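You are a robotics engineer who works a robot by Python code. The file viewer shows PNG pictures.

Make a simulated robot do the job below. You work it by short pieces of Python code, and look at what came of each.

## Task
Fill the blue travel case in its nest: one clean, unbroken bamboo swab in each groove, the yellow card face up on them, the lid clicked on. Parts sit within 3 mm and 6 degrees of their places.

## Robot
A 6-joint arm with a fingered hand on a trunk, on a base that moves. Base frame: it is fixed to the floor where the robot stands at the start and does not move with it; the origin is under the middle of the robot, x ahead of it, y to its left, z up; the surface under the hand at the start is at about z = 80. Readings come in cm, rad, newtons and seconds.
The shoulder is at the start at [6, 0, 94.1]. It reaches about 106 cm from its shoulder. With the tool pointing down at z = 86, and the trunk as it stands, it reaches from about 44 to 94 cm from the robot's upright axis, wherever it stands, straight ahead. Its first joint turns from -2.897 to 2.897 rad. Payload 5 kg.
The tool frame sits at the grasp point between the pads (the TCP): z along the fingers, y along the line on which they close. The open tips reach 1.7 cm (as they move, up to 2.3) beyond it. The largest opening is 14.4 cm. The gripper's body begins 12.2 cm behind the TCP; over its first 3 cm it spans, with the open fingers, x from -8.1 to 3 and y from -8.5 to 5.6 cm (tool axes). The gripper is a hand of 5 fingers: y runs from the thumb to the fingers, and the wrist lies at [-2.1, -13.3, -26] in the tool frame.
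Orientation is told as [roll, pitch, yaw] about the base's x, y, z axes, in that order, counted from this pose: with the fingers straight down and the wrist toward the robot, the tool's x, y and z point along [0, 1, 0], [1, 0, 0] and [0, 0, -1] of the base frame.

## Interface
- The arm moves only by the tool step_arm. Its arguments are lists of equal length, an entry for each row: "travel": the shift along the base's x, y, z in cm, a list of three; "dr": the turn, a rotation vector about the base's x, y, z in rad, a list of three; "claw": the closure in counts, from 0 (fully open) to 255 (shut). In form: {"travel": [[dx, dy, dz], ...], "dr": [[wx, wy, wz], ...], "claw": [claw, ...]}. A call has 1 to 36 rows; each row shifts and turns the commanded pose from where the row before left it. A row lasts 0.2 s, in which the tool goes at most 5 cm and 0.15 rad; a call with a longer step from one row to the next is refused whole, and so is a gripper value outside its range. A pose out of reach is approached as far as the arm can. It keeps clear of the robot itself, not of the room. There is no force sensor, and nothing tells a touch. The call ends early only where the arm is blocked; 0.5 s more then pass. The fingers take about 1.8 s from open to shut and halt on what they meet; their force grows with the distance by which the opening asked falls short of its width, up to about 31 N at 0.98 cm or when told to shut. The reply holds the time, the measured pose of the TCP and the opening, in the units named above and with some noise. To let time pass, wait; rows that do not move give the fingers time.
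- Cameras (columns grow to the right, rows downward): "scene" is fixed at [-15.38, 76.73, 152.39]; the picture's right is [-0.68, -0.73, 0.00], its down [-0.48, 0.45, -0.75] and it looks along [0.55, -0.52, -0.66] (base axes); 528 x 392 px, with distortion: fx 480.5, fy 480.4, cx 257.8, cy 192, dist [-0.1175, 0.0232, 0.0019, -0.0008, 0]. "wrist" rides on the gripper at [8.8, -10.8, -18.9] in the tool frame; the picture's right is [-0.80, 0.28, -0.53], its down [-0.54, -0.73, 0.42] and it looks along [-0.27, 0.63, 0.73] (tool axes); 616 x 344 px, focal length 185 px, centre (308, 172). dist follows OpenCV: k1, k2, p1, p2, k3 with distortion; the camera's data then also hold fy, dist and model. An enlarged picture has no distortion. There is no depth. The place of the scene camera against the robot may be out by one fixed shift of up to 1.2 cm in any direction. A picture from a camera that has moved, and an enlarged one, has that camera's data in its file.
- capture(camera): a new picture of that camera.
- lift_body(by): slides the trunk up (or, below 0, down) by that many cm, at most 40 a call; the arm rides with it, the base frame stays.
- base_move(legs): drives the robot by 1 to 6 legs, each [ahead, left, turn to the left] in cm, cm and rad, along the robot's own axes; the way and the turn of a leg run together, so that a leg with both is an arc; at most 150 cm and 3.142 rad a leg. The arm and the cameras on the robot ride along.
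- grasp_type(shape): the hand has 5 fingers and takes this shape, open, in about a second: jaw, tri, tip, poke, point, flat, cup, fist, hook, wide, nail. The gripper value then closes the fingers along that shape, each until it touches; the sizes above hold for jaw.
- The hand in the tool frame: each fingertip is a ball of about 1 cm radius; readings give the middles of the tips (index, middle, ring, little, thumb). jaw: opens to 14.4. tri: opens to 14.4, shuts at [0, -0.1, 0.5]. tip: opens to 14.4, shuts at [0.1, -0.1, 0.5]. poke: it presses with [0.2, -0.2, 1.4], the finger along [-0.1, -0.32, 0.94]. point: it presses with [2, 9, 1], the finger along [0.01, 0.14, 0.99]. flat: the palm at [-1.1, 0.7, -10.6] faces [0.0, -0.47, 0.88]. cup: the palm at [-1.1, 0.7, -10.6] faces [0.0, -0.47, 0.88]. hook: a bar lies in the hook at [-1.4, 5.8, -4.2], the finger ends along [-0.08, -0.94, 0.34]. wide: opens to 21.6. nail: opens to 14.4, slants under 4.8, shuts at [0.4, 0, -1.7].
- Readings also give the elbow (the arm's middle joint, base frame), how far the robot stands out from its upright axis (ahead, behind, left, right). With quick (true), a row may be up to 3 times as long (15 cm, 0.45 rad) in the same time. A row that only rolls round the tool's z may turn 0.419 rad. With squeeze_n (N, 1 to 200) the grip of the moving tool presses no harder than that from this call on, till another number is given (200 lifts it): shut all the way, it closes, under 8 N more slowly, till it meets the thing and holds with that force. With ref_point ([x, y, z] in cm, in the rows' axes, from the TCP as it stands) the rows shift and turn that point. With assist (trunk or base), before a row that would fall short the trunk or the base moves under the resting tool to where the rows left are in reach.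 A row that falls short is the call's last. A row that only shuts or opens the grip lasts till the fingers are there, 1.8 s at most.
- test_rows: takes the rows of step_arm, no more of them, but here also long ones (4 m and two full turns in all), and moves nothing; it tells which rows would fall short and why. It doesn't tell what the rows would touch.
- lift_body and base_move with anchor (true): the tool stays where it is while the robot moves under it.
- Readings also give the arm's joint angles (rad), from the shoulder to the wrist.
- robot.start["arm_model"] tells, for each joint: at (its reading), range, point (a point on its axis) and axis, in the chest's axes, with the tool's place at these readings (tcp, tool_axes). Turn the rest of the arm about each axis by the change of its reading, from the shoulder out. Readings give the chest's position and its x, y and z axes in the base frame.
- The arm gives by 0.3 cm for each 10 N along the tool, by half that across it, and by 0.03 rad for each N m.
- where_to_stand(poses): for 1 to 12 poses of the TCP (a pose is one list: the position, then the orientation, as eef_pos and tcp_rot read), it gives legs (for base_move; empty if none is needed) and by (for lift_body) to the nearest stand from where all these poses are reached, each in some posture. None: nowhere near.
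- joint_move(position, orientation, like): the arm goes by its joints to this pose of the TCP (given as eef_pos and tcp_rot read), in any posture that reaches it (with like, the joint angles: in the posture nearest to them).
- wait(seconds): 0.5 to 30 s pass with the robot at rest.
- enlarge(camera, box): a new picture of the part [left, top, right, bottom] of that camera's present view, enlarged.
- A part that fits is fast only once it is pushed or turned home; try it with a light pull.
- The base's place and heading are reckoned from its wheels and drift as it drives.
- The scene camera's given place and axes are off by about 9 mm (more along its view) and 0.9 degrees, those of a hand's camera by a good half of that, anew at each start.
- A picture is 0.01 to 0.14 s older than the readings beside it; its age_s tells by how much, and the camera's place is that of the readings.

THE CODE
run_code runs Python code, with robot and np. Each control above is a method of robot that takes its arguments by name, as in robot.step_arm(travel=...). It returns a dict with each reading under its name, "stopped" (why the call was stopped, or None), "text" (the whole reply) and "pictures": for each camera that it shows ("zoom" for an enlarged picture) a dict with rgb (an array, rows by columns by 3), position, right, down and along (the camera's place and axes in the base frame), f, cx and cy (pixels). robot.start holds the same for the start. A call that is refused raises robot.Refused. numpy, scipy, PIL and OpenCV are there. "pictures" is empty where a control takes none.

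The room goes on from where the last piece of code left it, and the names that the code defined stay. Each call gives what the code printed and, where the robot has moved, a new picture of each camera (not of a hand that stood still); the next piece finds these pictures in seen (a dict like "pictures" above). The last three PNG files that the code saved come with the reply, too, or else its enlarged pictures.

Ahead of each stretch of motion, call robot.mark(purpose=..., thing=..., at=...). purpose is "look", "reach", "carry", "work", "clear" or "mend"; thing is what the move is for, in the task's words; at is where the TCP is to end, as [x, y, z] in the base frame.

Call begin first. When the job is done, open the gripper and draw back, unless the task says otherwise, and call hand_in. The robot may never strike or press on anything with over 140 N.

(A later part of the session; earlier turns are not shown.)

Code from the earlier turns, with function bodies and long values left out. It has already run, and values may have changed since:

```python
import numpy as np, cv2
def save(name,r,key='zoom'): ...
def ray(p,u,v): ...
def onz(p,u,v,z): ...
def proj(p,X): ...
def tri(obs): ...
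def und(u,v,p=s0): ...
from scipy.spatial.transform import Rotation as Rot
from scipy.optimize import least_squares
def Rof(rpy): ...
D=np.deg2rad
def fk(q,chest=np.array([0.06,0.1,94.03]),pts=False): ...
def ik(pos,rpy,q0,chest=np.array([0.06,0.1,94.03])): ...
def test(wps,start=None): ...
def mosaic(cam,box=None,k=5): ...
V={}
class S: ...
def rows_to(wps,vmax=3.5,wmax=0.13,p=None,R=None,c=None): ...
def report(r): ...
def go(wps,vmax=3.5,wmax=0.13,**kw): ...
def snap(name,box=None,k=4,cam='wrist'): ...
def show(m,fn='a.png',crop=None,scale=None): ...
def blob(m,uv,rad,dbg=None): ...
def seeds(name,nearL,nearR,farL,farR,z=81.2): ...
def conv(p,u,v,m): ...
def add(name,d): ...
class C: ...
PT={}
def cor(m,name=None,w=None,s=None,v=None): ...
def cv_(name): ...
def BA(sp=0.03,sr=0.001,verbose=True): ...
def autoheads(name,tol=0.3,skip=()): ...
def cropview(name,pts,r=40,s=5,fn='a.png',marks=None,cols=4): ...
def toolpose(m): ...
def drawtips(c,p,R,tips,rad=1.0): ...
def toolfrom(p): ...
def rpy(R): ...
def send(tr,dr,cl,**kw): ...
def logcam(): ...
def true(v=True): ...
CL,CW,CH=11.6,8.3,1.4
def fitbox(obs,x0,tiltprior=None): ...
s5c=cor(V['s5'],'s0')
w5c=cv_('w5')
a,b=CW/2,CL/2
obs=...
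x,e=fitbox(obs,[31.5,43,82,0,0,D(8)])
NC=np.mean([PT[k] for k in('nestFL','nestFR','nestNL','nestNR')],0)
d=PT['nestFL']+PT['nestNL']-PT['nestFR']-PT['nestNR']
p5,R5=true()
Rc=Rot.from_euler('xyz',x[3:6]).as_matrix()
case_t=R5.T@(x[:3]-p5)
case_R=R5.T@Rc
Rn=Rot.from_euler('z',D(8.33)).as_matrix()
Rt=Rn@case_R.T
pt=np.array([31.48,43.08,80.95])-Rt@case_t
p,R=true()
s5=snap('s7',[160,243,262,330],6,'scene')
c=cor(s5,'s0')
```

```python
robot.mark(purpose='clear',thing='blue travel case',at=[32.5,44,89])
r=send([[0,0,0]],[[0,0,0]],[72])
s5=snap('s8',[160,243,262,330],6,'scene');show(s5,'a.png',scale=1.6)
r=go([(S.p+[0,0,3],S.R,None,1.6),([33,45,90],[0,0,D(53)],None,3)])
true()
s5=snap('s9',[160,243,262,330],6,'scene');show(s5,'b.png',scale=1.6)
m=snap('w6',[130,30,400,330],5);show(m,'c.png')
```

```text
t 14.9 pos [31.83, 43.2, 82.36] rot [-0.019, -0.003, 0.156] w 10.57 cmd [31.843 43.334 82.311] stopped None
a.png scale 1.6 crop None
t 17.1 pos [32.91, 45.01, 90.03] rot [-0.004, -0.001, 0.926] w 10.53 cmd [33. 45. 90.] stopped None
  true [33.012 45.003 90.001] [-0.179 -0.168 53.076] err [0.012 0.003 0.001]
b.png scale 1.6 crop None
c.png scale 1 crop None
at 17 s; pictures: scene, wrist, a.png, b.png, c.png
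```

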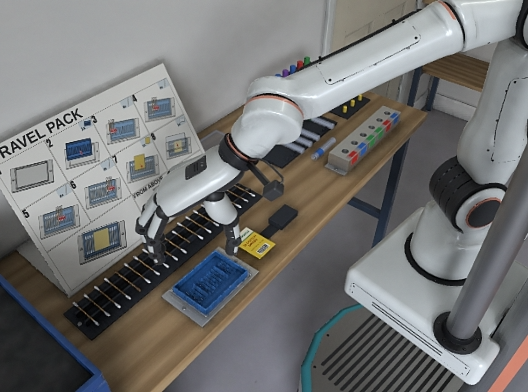

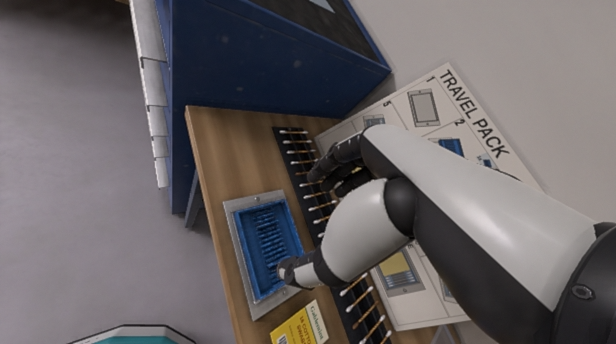

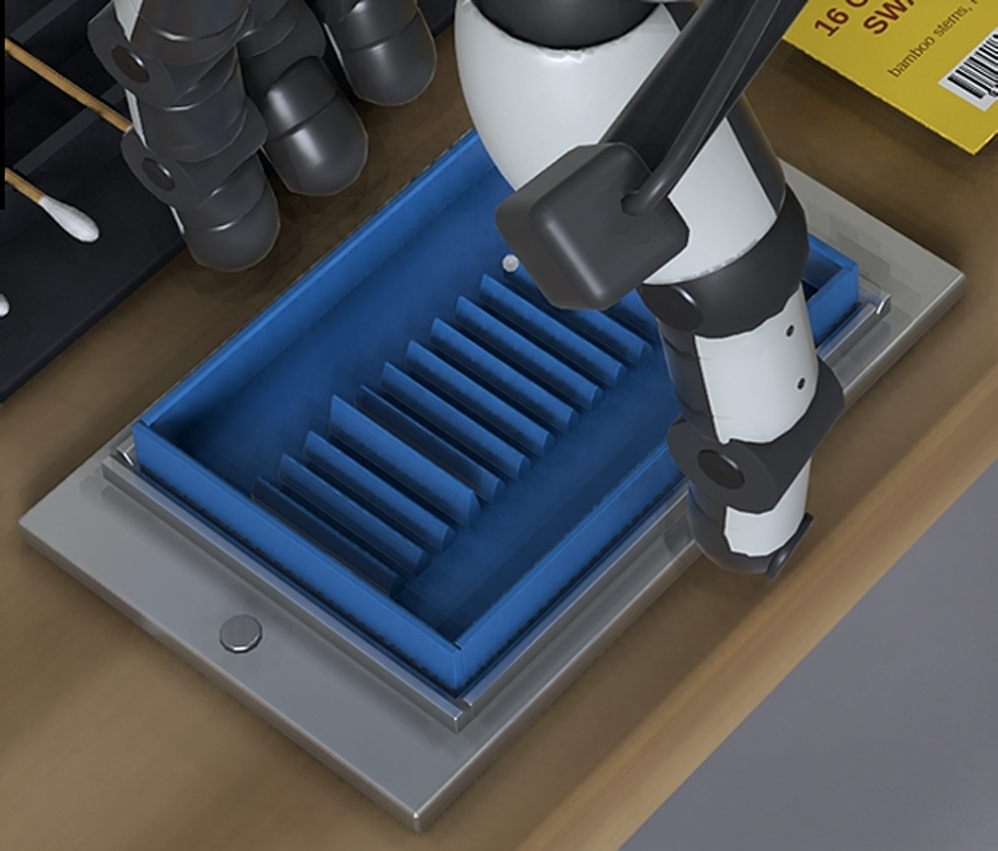

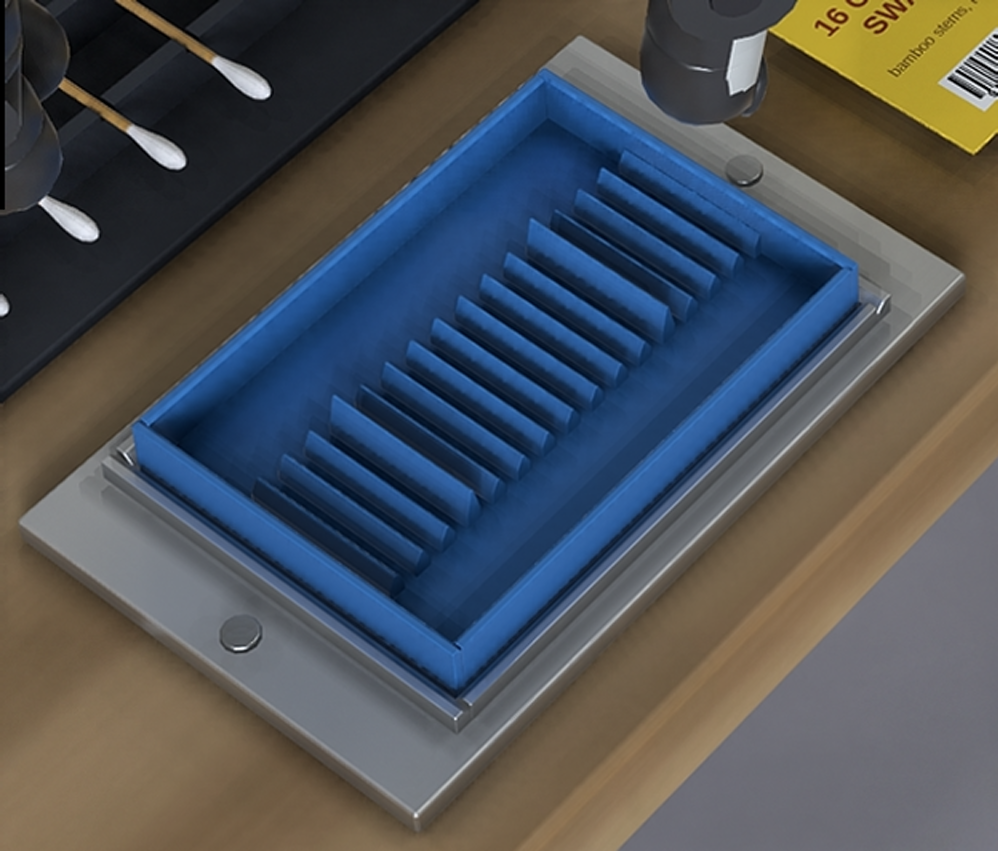

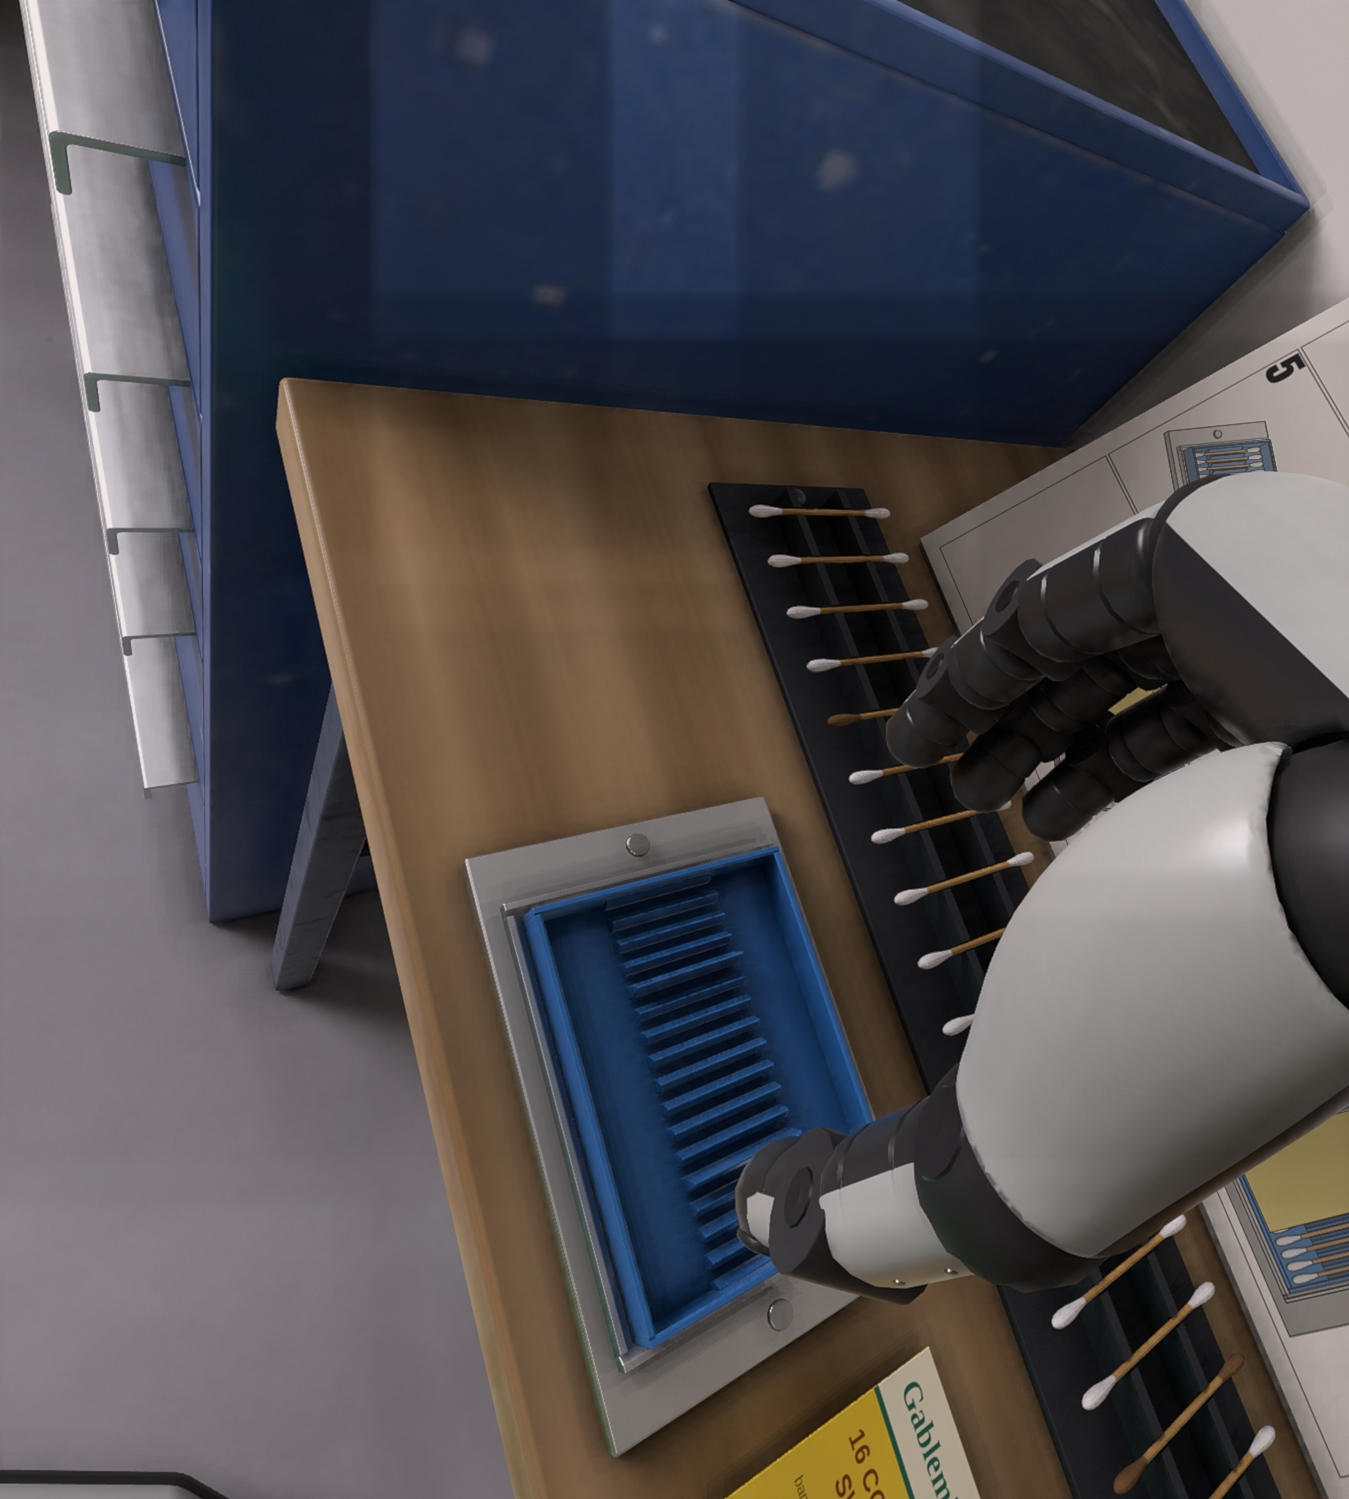

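```python
autoheads('w6',skip=['f3','f5','f6','f8','f9','n9','n11','f11','n12','f12','f13','n16','n17','n18','f17','f18'])
add('w6',{'nsL':(638,844),'nsR':(780,1313.5),'nestFL':(765,797),'nestNL':(465,861),'nestNR':(616,1455),'cardFL':(929,1347)})
cropview('s9',[np.array(q)/1.6 for q in [(132,425),(456,654),(858,268),(543,68)]],fn='a.png',r=25,s=8)
cropview('w6',[(779,847),(528,911),(647,1347),(616,1455)],fn='b.png',r=25,s=8)
BA()
```

```text
w6 16 heads
w [-0.105 -0.347  0.074] [ 0.07  -0.303 -0.382] sd [0.214 0.173 0.286] [0.061 0.056 0.062]
s [ 0.174 -0.101  0.46 ] [ 0.17   0.574 -0.154]
s0 rms 0.41  [('caseNL', [2.5, 0.4])]
w0 rms 0.51 [ 0.004 -0.002 -0.019 -0.595  0.256 -1.812] []
w1 rms 0.42 [ 0.    -0.065 -0.003 -0.677 -0.612 -0.068] []
w2 rms 0.54 [-0.017 -0.018  0.002  0.562  0.63   0.366] []
w3 rms 0.51 [ 0.023  0.083  0.025  0.361  0.091 -0.476] []
w5 rms 0.38 [ 0.017  0.027 -0.022  1.398 -0.229  0.708] []
w6 rms 0.37 [-0.028 -0.01   0.017 -1.233  0.258  1.131] []
point sd [0.059 0.056 0.396]
at 17 s; pictures: a.png, b.png
```

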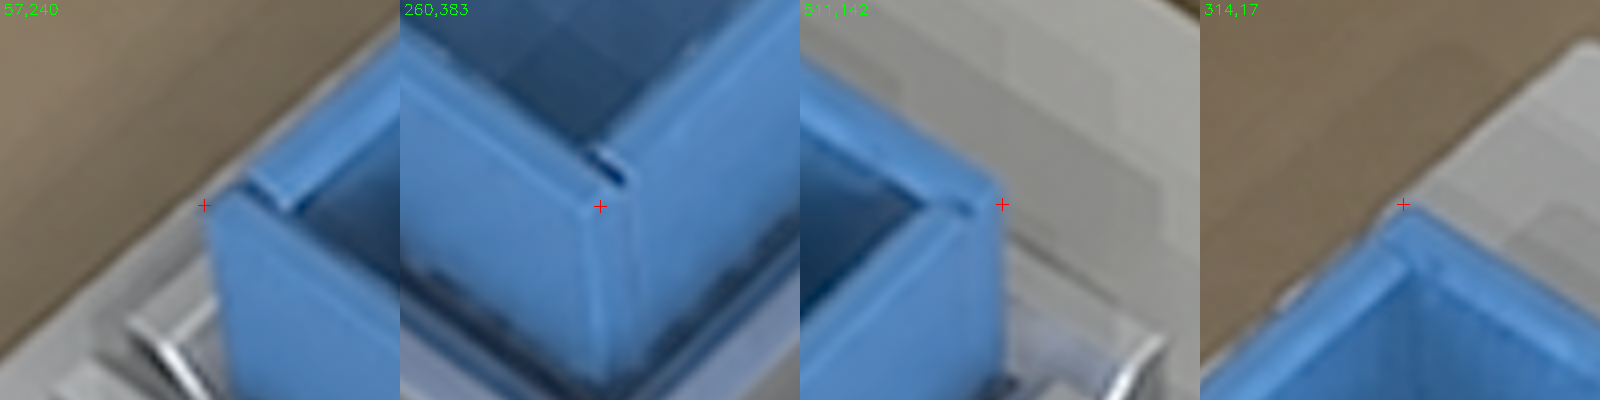

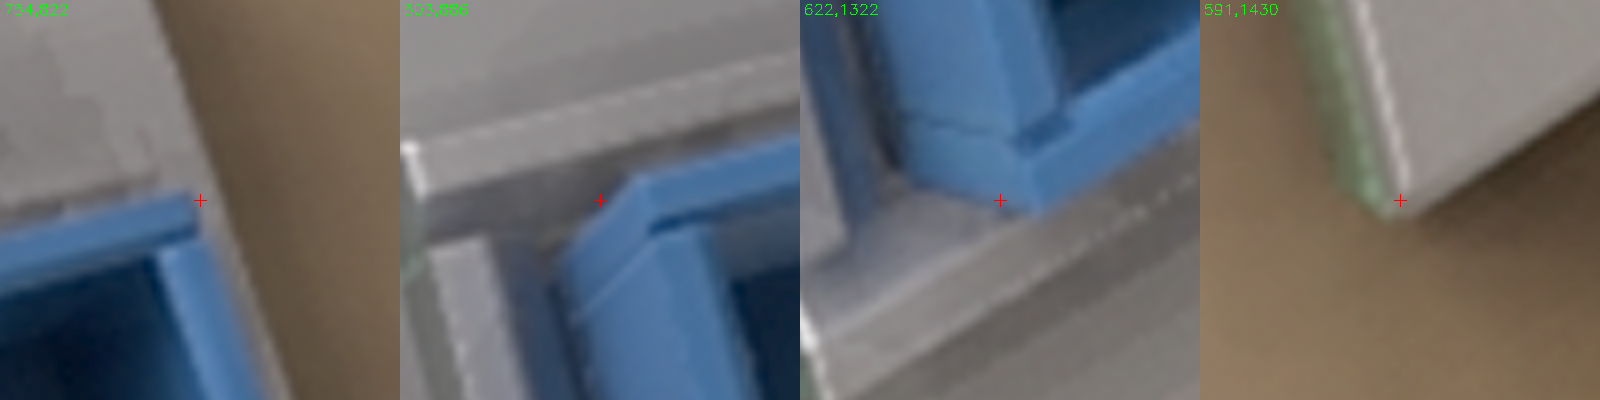

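```python
s9c=cor(V['s9'],'s0');w6c=cv_('w6')
a,b=CW/2,CL/2
obs=[(s9c,(a,b,CH),(82.3,266)),(s9c,(-a,b,CH),(283,409)),(s9c,(-a,-b,CH),(536.7,165.8)),(s9c,(a,-b,CH),(339.3,41.5)),
     (w6c,(a,b,CH),(778,845.5)),(w6c,(-a,b,CH),(532.8,907.7)),(w6c,(-a,-b,CH),(651.3,1349))]
x,e=fitbox(obs,[31.5,43,82,0,0,D(8)]);print(x[:3],np.rad2deg(x[3:]),e.round(1))
for k in('nestFL','nestFR','nestNL','nestNR','nsL','nsR','botNR','caseFL','n0','cardFL'): print(k,PT[k])
print('nest',np.mean([PT[k] for k in('nestFL','nestFR','nestNL','nestNR')],0),(PT['nsL']+PT['nsR'])/2)
for i,j in((0,4),(1,5),(2,6)): print(tri([(obs[i][0],*obs[i][2]),(obs[j][0],*obs[j][2])]))
show(V['s9'],'a.png',crop=[130,70,500,400],scale=4)
im=np.clip((V['w6']['rgb']/255.)**0.6*255,0,255).astype(np.uint8)
show(im,'b.png',crop=[500,820,900,1380],scale=3)
```

```text
[31.526 43.162 80.429] [-0.213  0.207  8.174] [-0.4 -0.5  0.  -0.  -0.4 -1.   0.2  0.4  0.1  0.3 -0.5  0.6 -0.6 -0.7]
nestFL [35.508 51.789 80.252]
nestFR [37.79  36.056 80.253]
nestNL [25.275 50.346 80.246]
nestNR [27.561 34.602 80.229]
nsL [30.498 50.349 80.426]
nsR [32.528 36.093 80.42 ]
botNR [32.579  5.175 79.777]
caseFL [44.822 12.544 81.189]
n0 [37.628 63.884 81.467]
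cardFL [36.681 33.882 81.206]
nest [31.533 43.198 80.245] [31.513 43.221 80.423]
(array([34.796, 49.505, 81.802]), [np.float64(0.00921919268065392), np.float64(0.009219192680644741)])
(array([26.601, 48.328, 81.833]), [np.float64(0.009762435510784718), np.float64(0.009762435510784253)])
(array([28.295, 36.789, 81.74 ]), [np.float64(0.008353746195315839), np.float64(0.008353746195331422)])
a.png scale 4 crop [130, 70, 500, 400]
b.png scale 3 crop [500, 820, 900, 1380]
at 17 s; pictures: a.png, b.png
```

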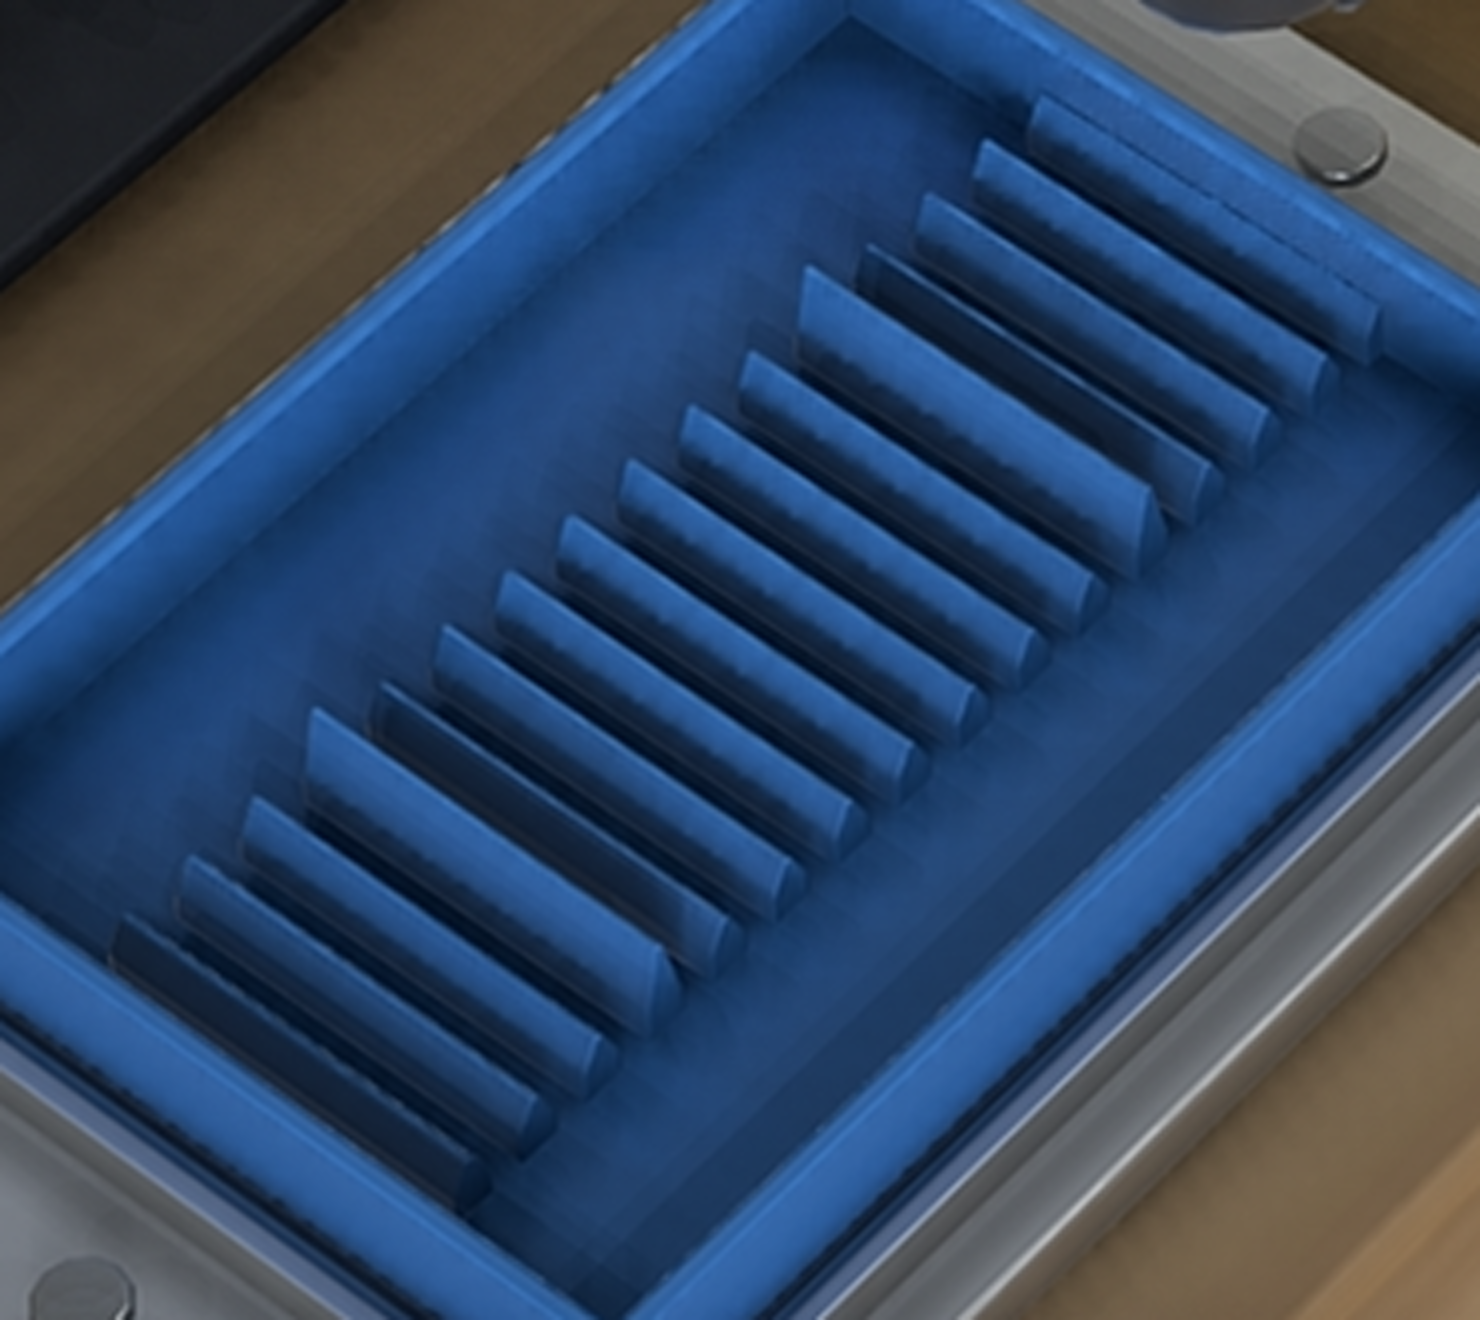

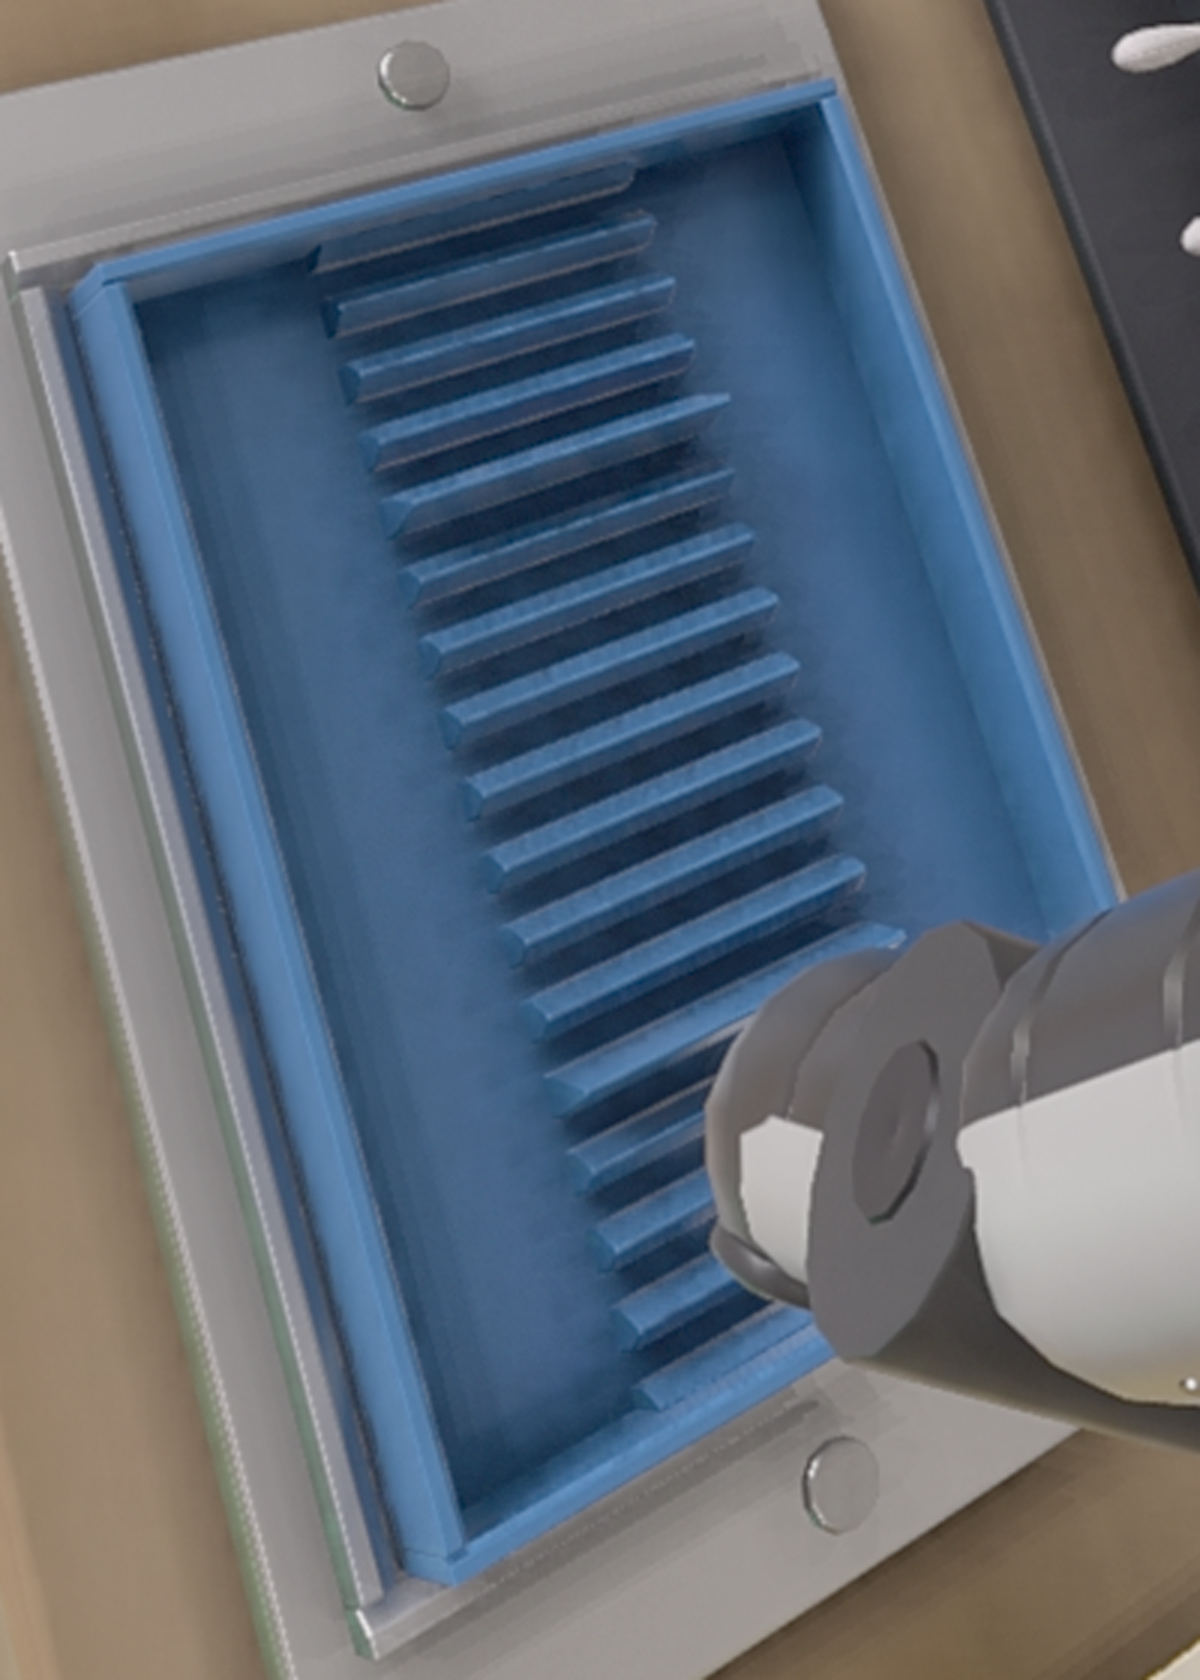

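```python
s0c=cv_('s0');w1c=cv_('w1');w2c=cv_('w2')
# rim's outer foot and top corners (near-left corner of the left rim bar), pocket floor corners
print('floor corner FR',tri([(s0c,992+(600-400)/5,835+260/5),(w1c,368+160/5,300+250/5)]))
print('floor corner FL',tri([(s0c,725+262/5,1065+228/5),(w1c,368+160/5,300+245/5)]))
print('rim foot NL',tri([(s0c,938+(1389-1200)/5,1222+268/5),(cv_('w6'),500+18/3,820+275/3)]))
print('rim foot NR',tri([(w1c,160+(995-800)/5,562+253/5),(w2c,1076+(968-800)/5,407+236/5),(s0c,1200+(1034-800)/5,968+208/5)]))
print('rim top NR',tri([(w1c,160+(981-800)/5,562+214/5),(w2c,1076+(983-800)/5,407+197/5),(s0c,1200+(1036-800)/5,968+166/5)]))
print('rim foot FR',tri([(w1c,465+(632-400)/5,542+242/5),(w2c,1242+(584-400)/5,512+236/5)]))
print('rim top FR',tri([(w1c,465+(634-400)/5,542+205/5),(w2c,1242+(615-400)/5,512+203/5)]))
print('plate bottom NR',tri([(w2c,1076+(843-800)/5,407+357/5),(w1c,197,668)]))
ribN=[(470,1165),(533,1105),(597,1045),(658,948),(722,925),(783,865),(845,808),(905,748),(967,692),(1027,632),(1087,575),(1147,487),(1205,462),(1262,407),(1320,352),(1378,305)]
ribF=[(125,912),(190,856),(256,797),(314,705),(384,682),(446,624),(508,569),(569,513),(630,459),(691,405),(751,351),(808,264),(869,243),(928,192),(986,139),(1041,95)]
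wN=[(340,305),(360,373),(381,440),(413,503),(422,578),(442,648),(462,718),(483,790),(505,862),(526,935),(547,1010),(580,1085),(593,1165),(615,1240),(640,1320)]
wF=[(652,213),(673,278),(692,338),(729,394),(732,469),(752,530),(777,595),(797,658),(818,724),(840,792),(862,862),(905,932)]
Rk=Rot.from_euler('z',D(8.2)).as_matrix();cc=np.array([31.53,43.17,0])
for j in range(15):
    X,e=tri([(s9c,130+ribN[j][0]/4,70+ribN[j][1]/4),(w6c,500+wN[j][0]/3,820+wN[j][1]/3)]);s=f'{j+1} {Rk.T@(X-cc)} {e[0]:.2f}'
    if j<12:
        X,e=tri([(s9c,130+ribF[j][0]/4,70+ribF[j][1]/4),(w6c,500+wF[j][0]/3,820+wF[j][1]/3)]);s+=f'  {Rk.T@(X-cc)} {e[0]:.2f}'
    print(s)
```

```text
floor corner FR (array([33.058, 41.66 , 87.082]), [np.float64(1.1897242615214847), np.float64(1.1897242615214854)])
floor corner FL (array([34.791, 49.507, 80.47 ]), [np.float64(0.021273849527792075), np.float64(0.021273849527784553)])
rim foot NL (array([26.255, 48.683, 80.125]), [np.float64(0.049239052822782604), np.float64(0.04923905282277234)])
rim foot NR (array([27.877, 36.307, 80.394]), [np.float64(0.015615641608234207), np.float64(0.014636547248734214), np.float64(0.003289259846694121)])
rim top NR (array([27.849, 36.31 , 80.821]), [np.float64(0.02098999942051968), np.float64(0.027201315102691817), np.float64(0.0121633975853167)])
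rim foot FR (array([36.961, 37.648, 80.318]), [np.float64(0.006554451469431354), np.float64(0.006554451469430224)])
rim top FR (array([36.963, 37.639, 80.822]), [np.float64(0.009940836223607497), np.float64(0.00994083622359505)])
plate bottom NR (array([27.582, 34.485, 79.881]), [np.float64(0.04532043116336214), np.float64(0.04532043116335413)])
1 [-1.801  4.91  81.164] 0.02  [ 1.71   4.938 81.334] 0.01
2 [-1.778  4.204 81.124] 0.02  [ 1.754  4.212 81.242] 0.01
3 [-1.767  3.505 81.118] 0.02  [ 1.716  3.531 81.305] 0.01
4 [-1.783  2.789 81.553] 0.00  [ 1.744  2.817 81.678] 0.00
5 [-1.752  2.103 81.114] 0.02  [ 1.733  2.101 81.253] 0.00
6 [-1.754  1.409 81.132] 0.01  [ 1.7    1.436 81.332] 0.01
7 [-1.764  0.721 81.143] 0.01  [ 1.74   0.724 81.297] 0.01
8 [-1.766  0.026 81.175] 0.00  [ 1.705  0.061 81.364] 0.01
9 [-1.77  -0.668 81.181] 0.02  [ 1.696 -0.625 81.374] 0.01
10 [-1.797 -1.349 81.261] 0.01  [ 1.696 -1.325 81.37 ] 0.01
11 [-1.815 -2.037 81.298] 0.01  [ 1.703 -2.035 81.352] 0.01
12 [-1.883 -2.706 81.768] 0.00  [ 1.753 -2.784 81.676] 0.00
13 [-1.816 -3.442 81.326] 0.00
14 [-1.843 -4.097 81.397] 0.01
15 [-1.834 -4.805 81.4  ] 0.01
at 17 s; pictures: none, as the robot has not moved
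```

```python
robot.mark(purpose='reach',thing='bamboo swab',at=[41.6,57.2,81])
r=robot.grasp_type(shape='nail');S.last=r;S.claw=0;print(r['text'])
r=go([([40.5,55,86.5],[0,0,D(98.2)],225)],vmax=2.0,wmax=0.1)
true();print(r['fingertips'])
s=snap('s10',[85,170,205,310],6,'scene');show(s,'a.png',scale=1.6)
m=snap('w7',[230,90,430,290],6);show(m,'b.png',scale=1.3)
```

```text
clock: 18.0
eef_pos: [32.9, 45.0, 90.04]
tcp_rot: [0.0, -0.004, 0.921]
width: 13.42
shape: nail
fingertips: [[0.0, 7.9, 0.43], [-1.33, -0.53, -6.67], [-3.51, -1.23, -7.19], [-5.16, -1.32, -8.28], [0.0, -8.2, 0.3]]
joint angles: [-1.012, -0.117, 0.0, 2.121, -0.265, 0.572, 0.03]
elbow: [6.02, -0.12, 129.77]
trunk travel left (down, up): [-35.0, 24.0]
robot x, y, heading: [-0.09, -0.08, -0.008]
stands out: [41.9, 31.9, 52.8, 31.9]
chest position: [0.06, 0.18, 94.16]
chest axes: [[1.0, 0.0, -0.0001], [0.0, 1.0, -0.0013], [0.0001, 0.0013, 1.0]]
t 21.2 pos [40.36, 55.06, 86.63] rot [0.002, 0.002, 1.717] w 1.73 cmd [40.5 55.  86.5] stopped None
  true [40.375 54.946 86.716] [ 0.041  0.068 98.314] err [-0.125 -0.054  0.216]
[[0.38, 1.69, -1.64], [-1.35, -0.49, -6.94], [-3.55, -1.01, -8.0], [-5.23, -1.07, -8.92], [0.32, -1.86, -1.92]]
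a.png scale 1.6 crop None
b.png scale 1.3 crop None
at 21 s; pictures: scene, wrist, a.png, b.png
```

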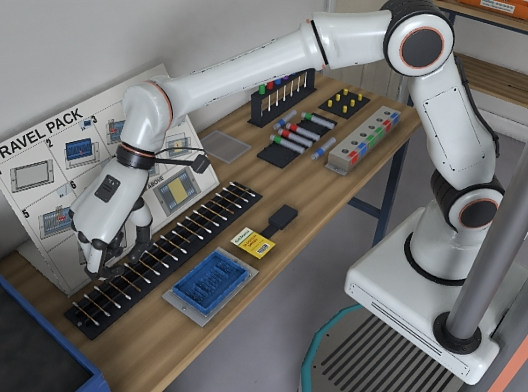

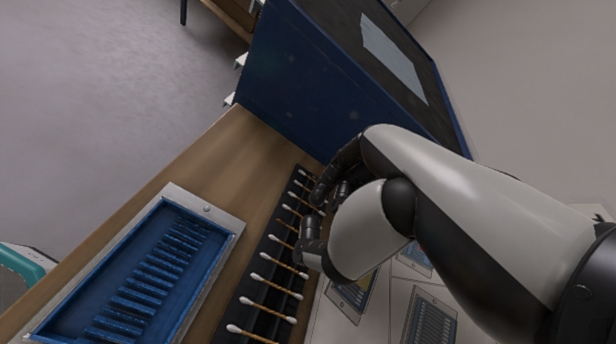

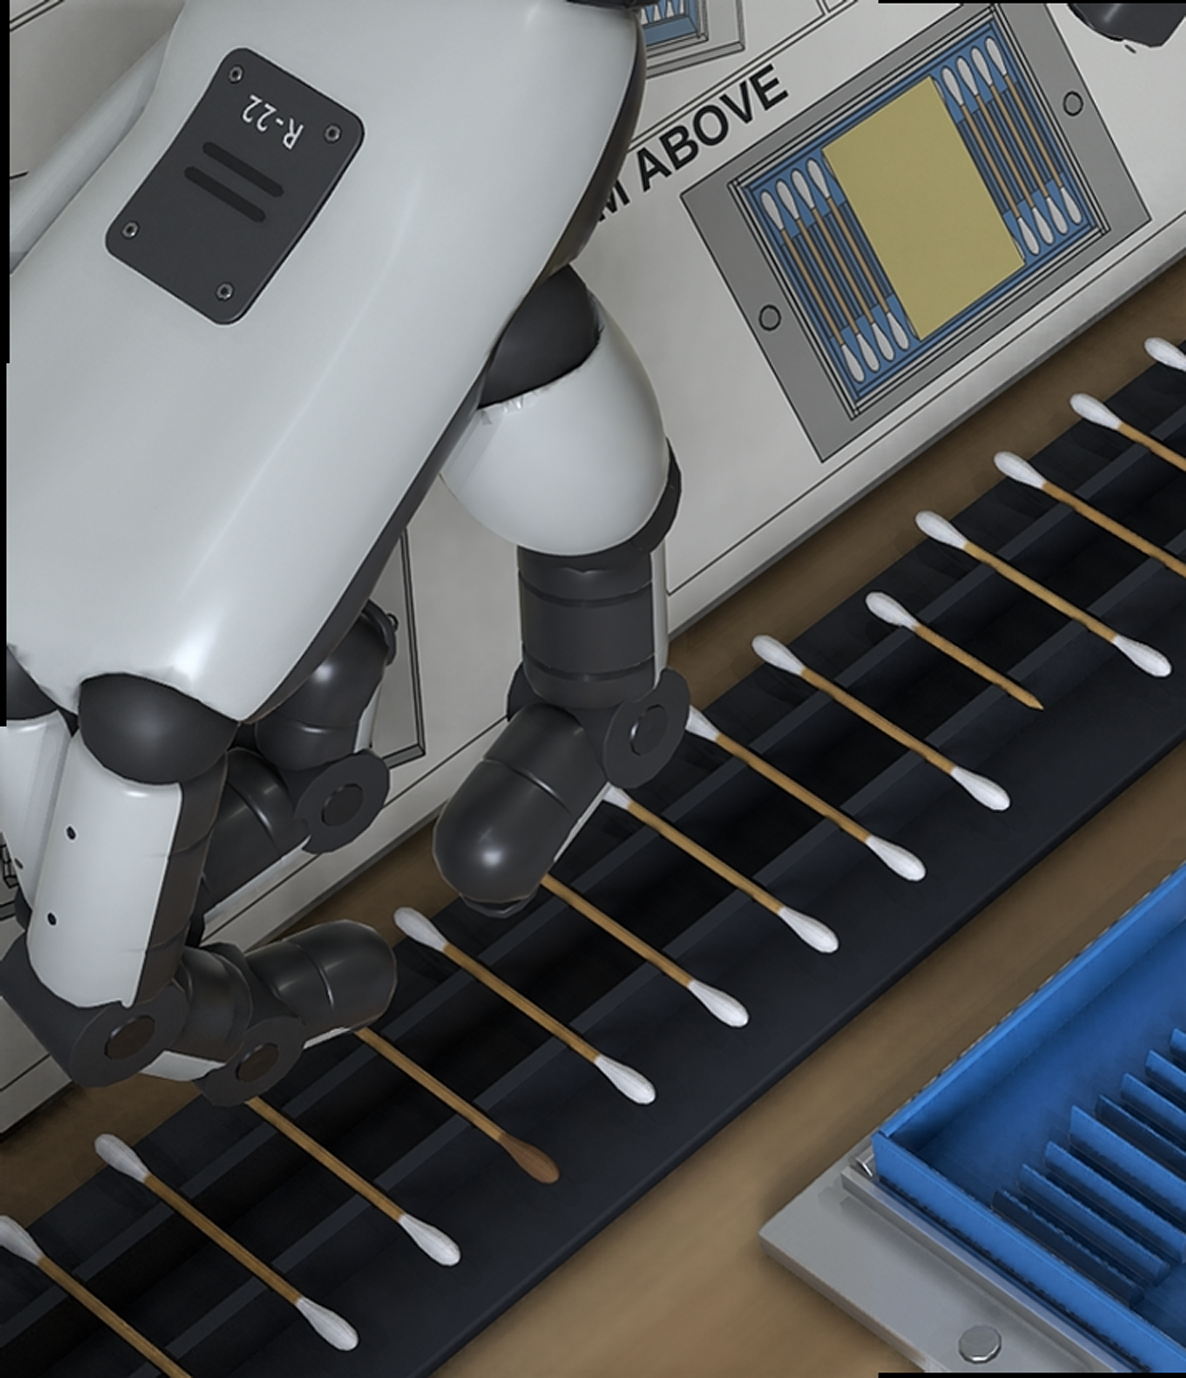

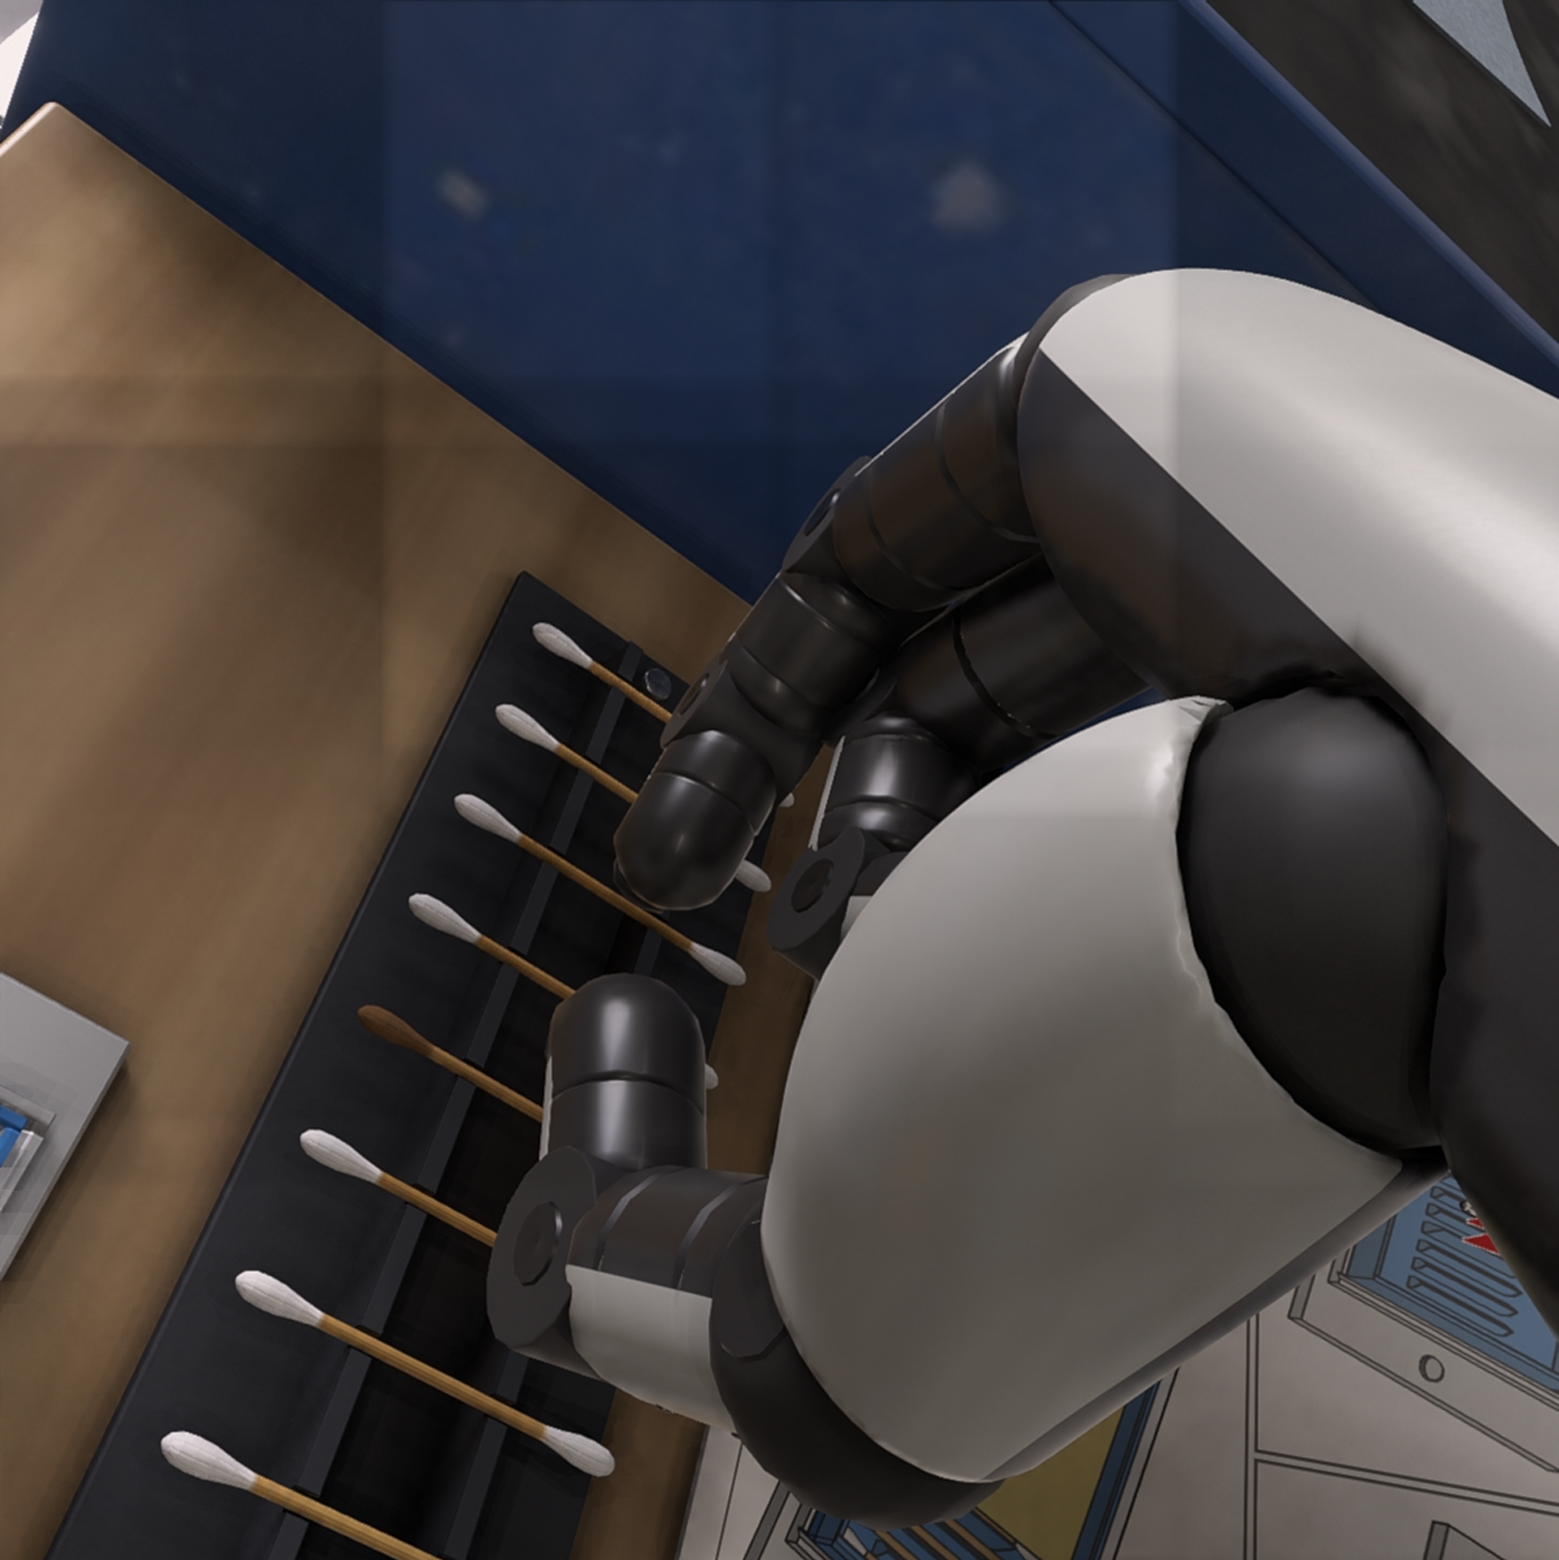

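```python
autoheads('w7',skip=['f0','f1','f3','f5','f7','f8','f9'])
add('w7',{'nestFL':(128/1.3,1043/1.3)})
BA()
p7,R7=toolfrom(V['w7'])
def gam(im,g=0.55): return np.clip((im/255.)**g*255,0,255).astype(np.uint8)
show(drawtips(cor(V['s10'],'s0'),p7,R7,V['s10']['tips'][[0,4]],0.92),'a.png',crop=[20,390,460,710],scale=4)
show(drawtips(cor(V['w7']),p7,R7,V['w7']['tips'][[0,4]],0.92),'b.png',crop=[340,330,700,1080],scale=2.4)
show(gam(V['s8']['rgb']),'c.png',crop=[400,230,540,380],scale=7)
```

```text
w7 9 heads
w [-0.032 -0.348  0.098] [ 0.083 -0.295 -0.364] sd [0.211 0.17  0.286] [0.053 0.053 0.049]
s [ 0.158 -0.178  0.596] [ 0.177  0.577 -0.146]
s0 rms 0.41  [('caseNL', [2.5, 0.3])]
w0 rms 0.51 [ 0.001  0.007 -0.024 -0.215  0.422 -1.798] []
w1 rms 0.41 [-0.005 -0.061 -0.003 -0.787 -0.343  0.049] []
w2 rms 0.54 [-0.018 -0.029  0.005  0.502  0.577  0.417] []
w3 rms 0.51 [ 0.022  0.075  0.029  0.429  0.064 -0.469] []
w5 rms 0.4 [ 0.032  0.024 -0.011  1.218 -0.685  0.729] []
w6 rms 0.44 [-0.03  -0.03   0.03  -2.028  0.078  0.892] []
w7 rms 0.45 [-0.001  0.02  -0.022  0.156  0.16  -0.03 ] []
point sd [0.047 0.044 0.394]
a.png scale 4 crop [20, 390, 460, 710]
b.png scale 2.4 crop [340, 330, 700, 1080]
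c.png scale 7 crop [400, 230, 540, 380]
at 21 s; pictures: a.png, b.png, c.png
```

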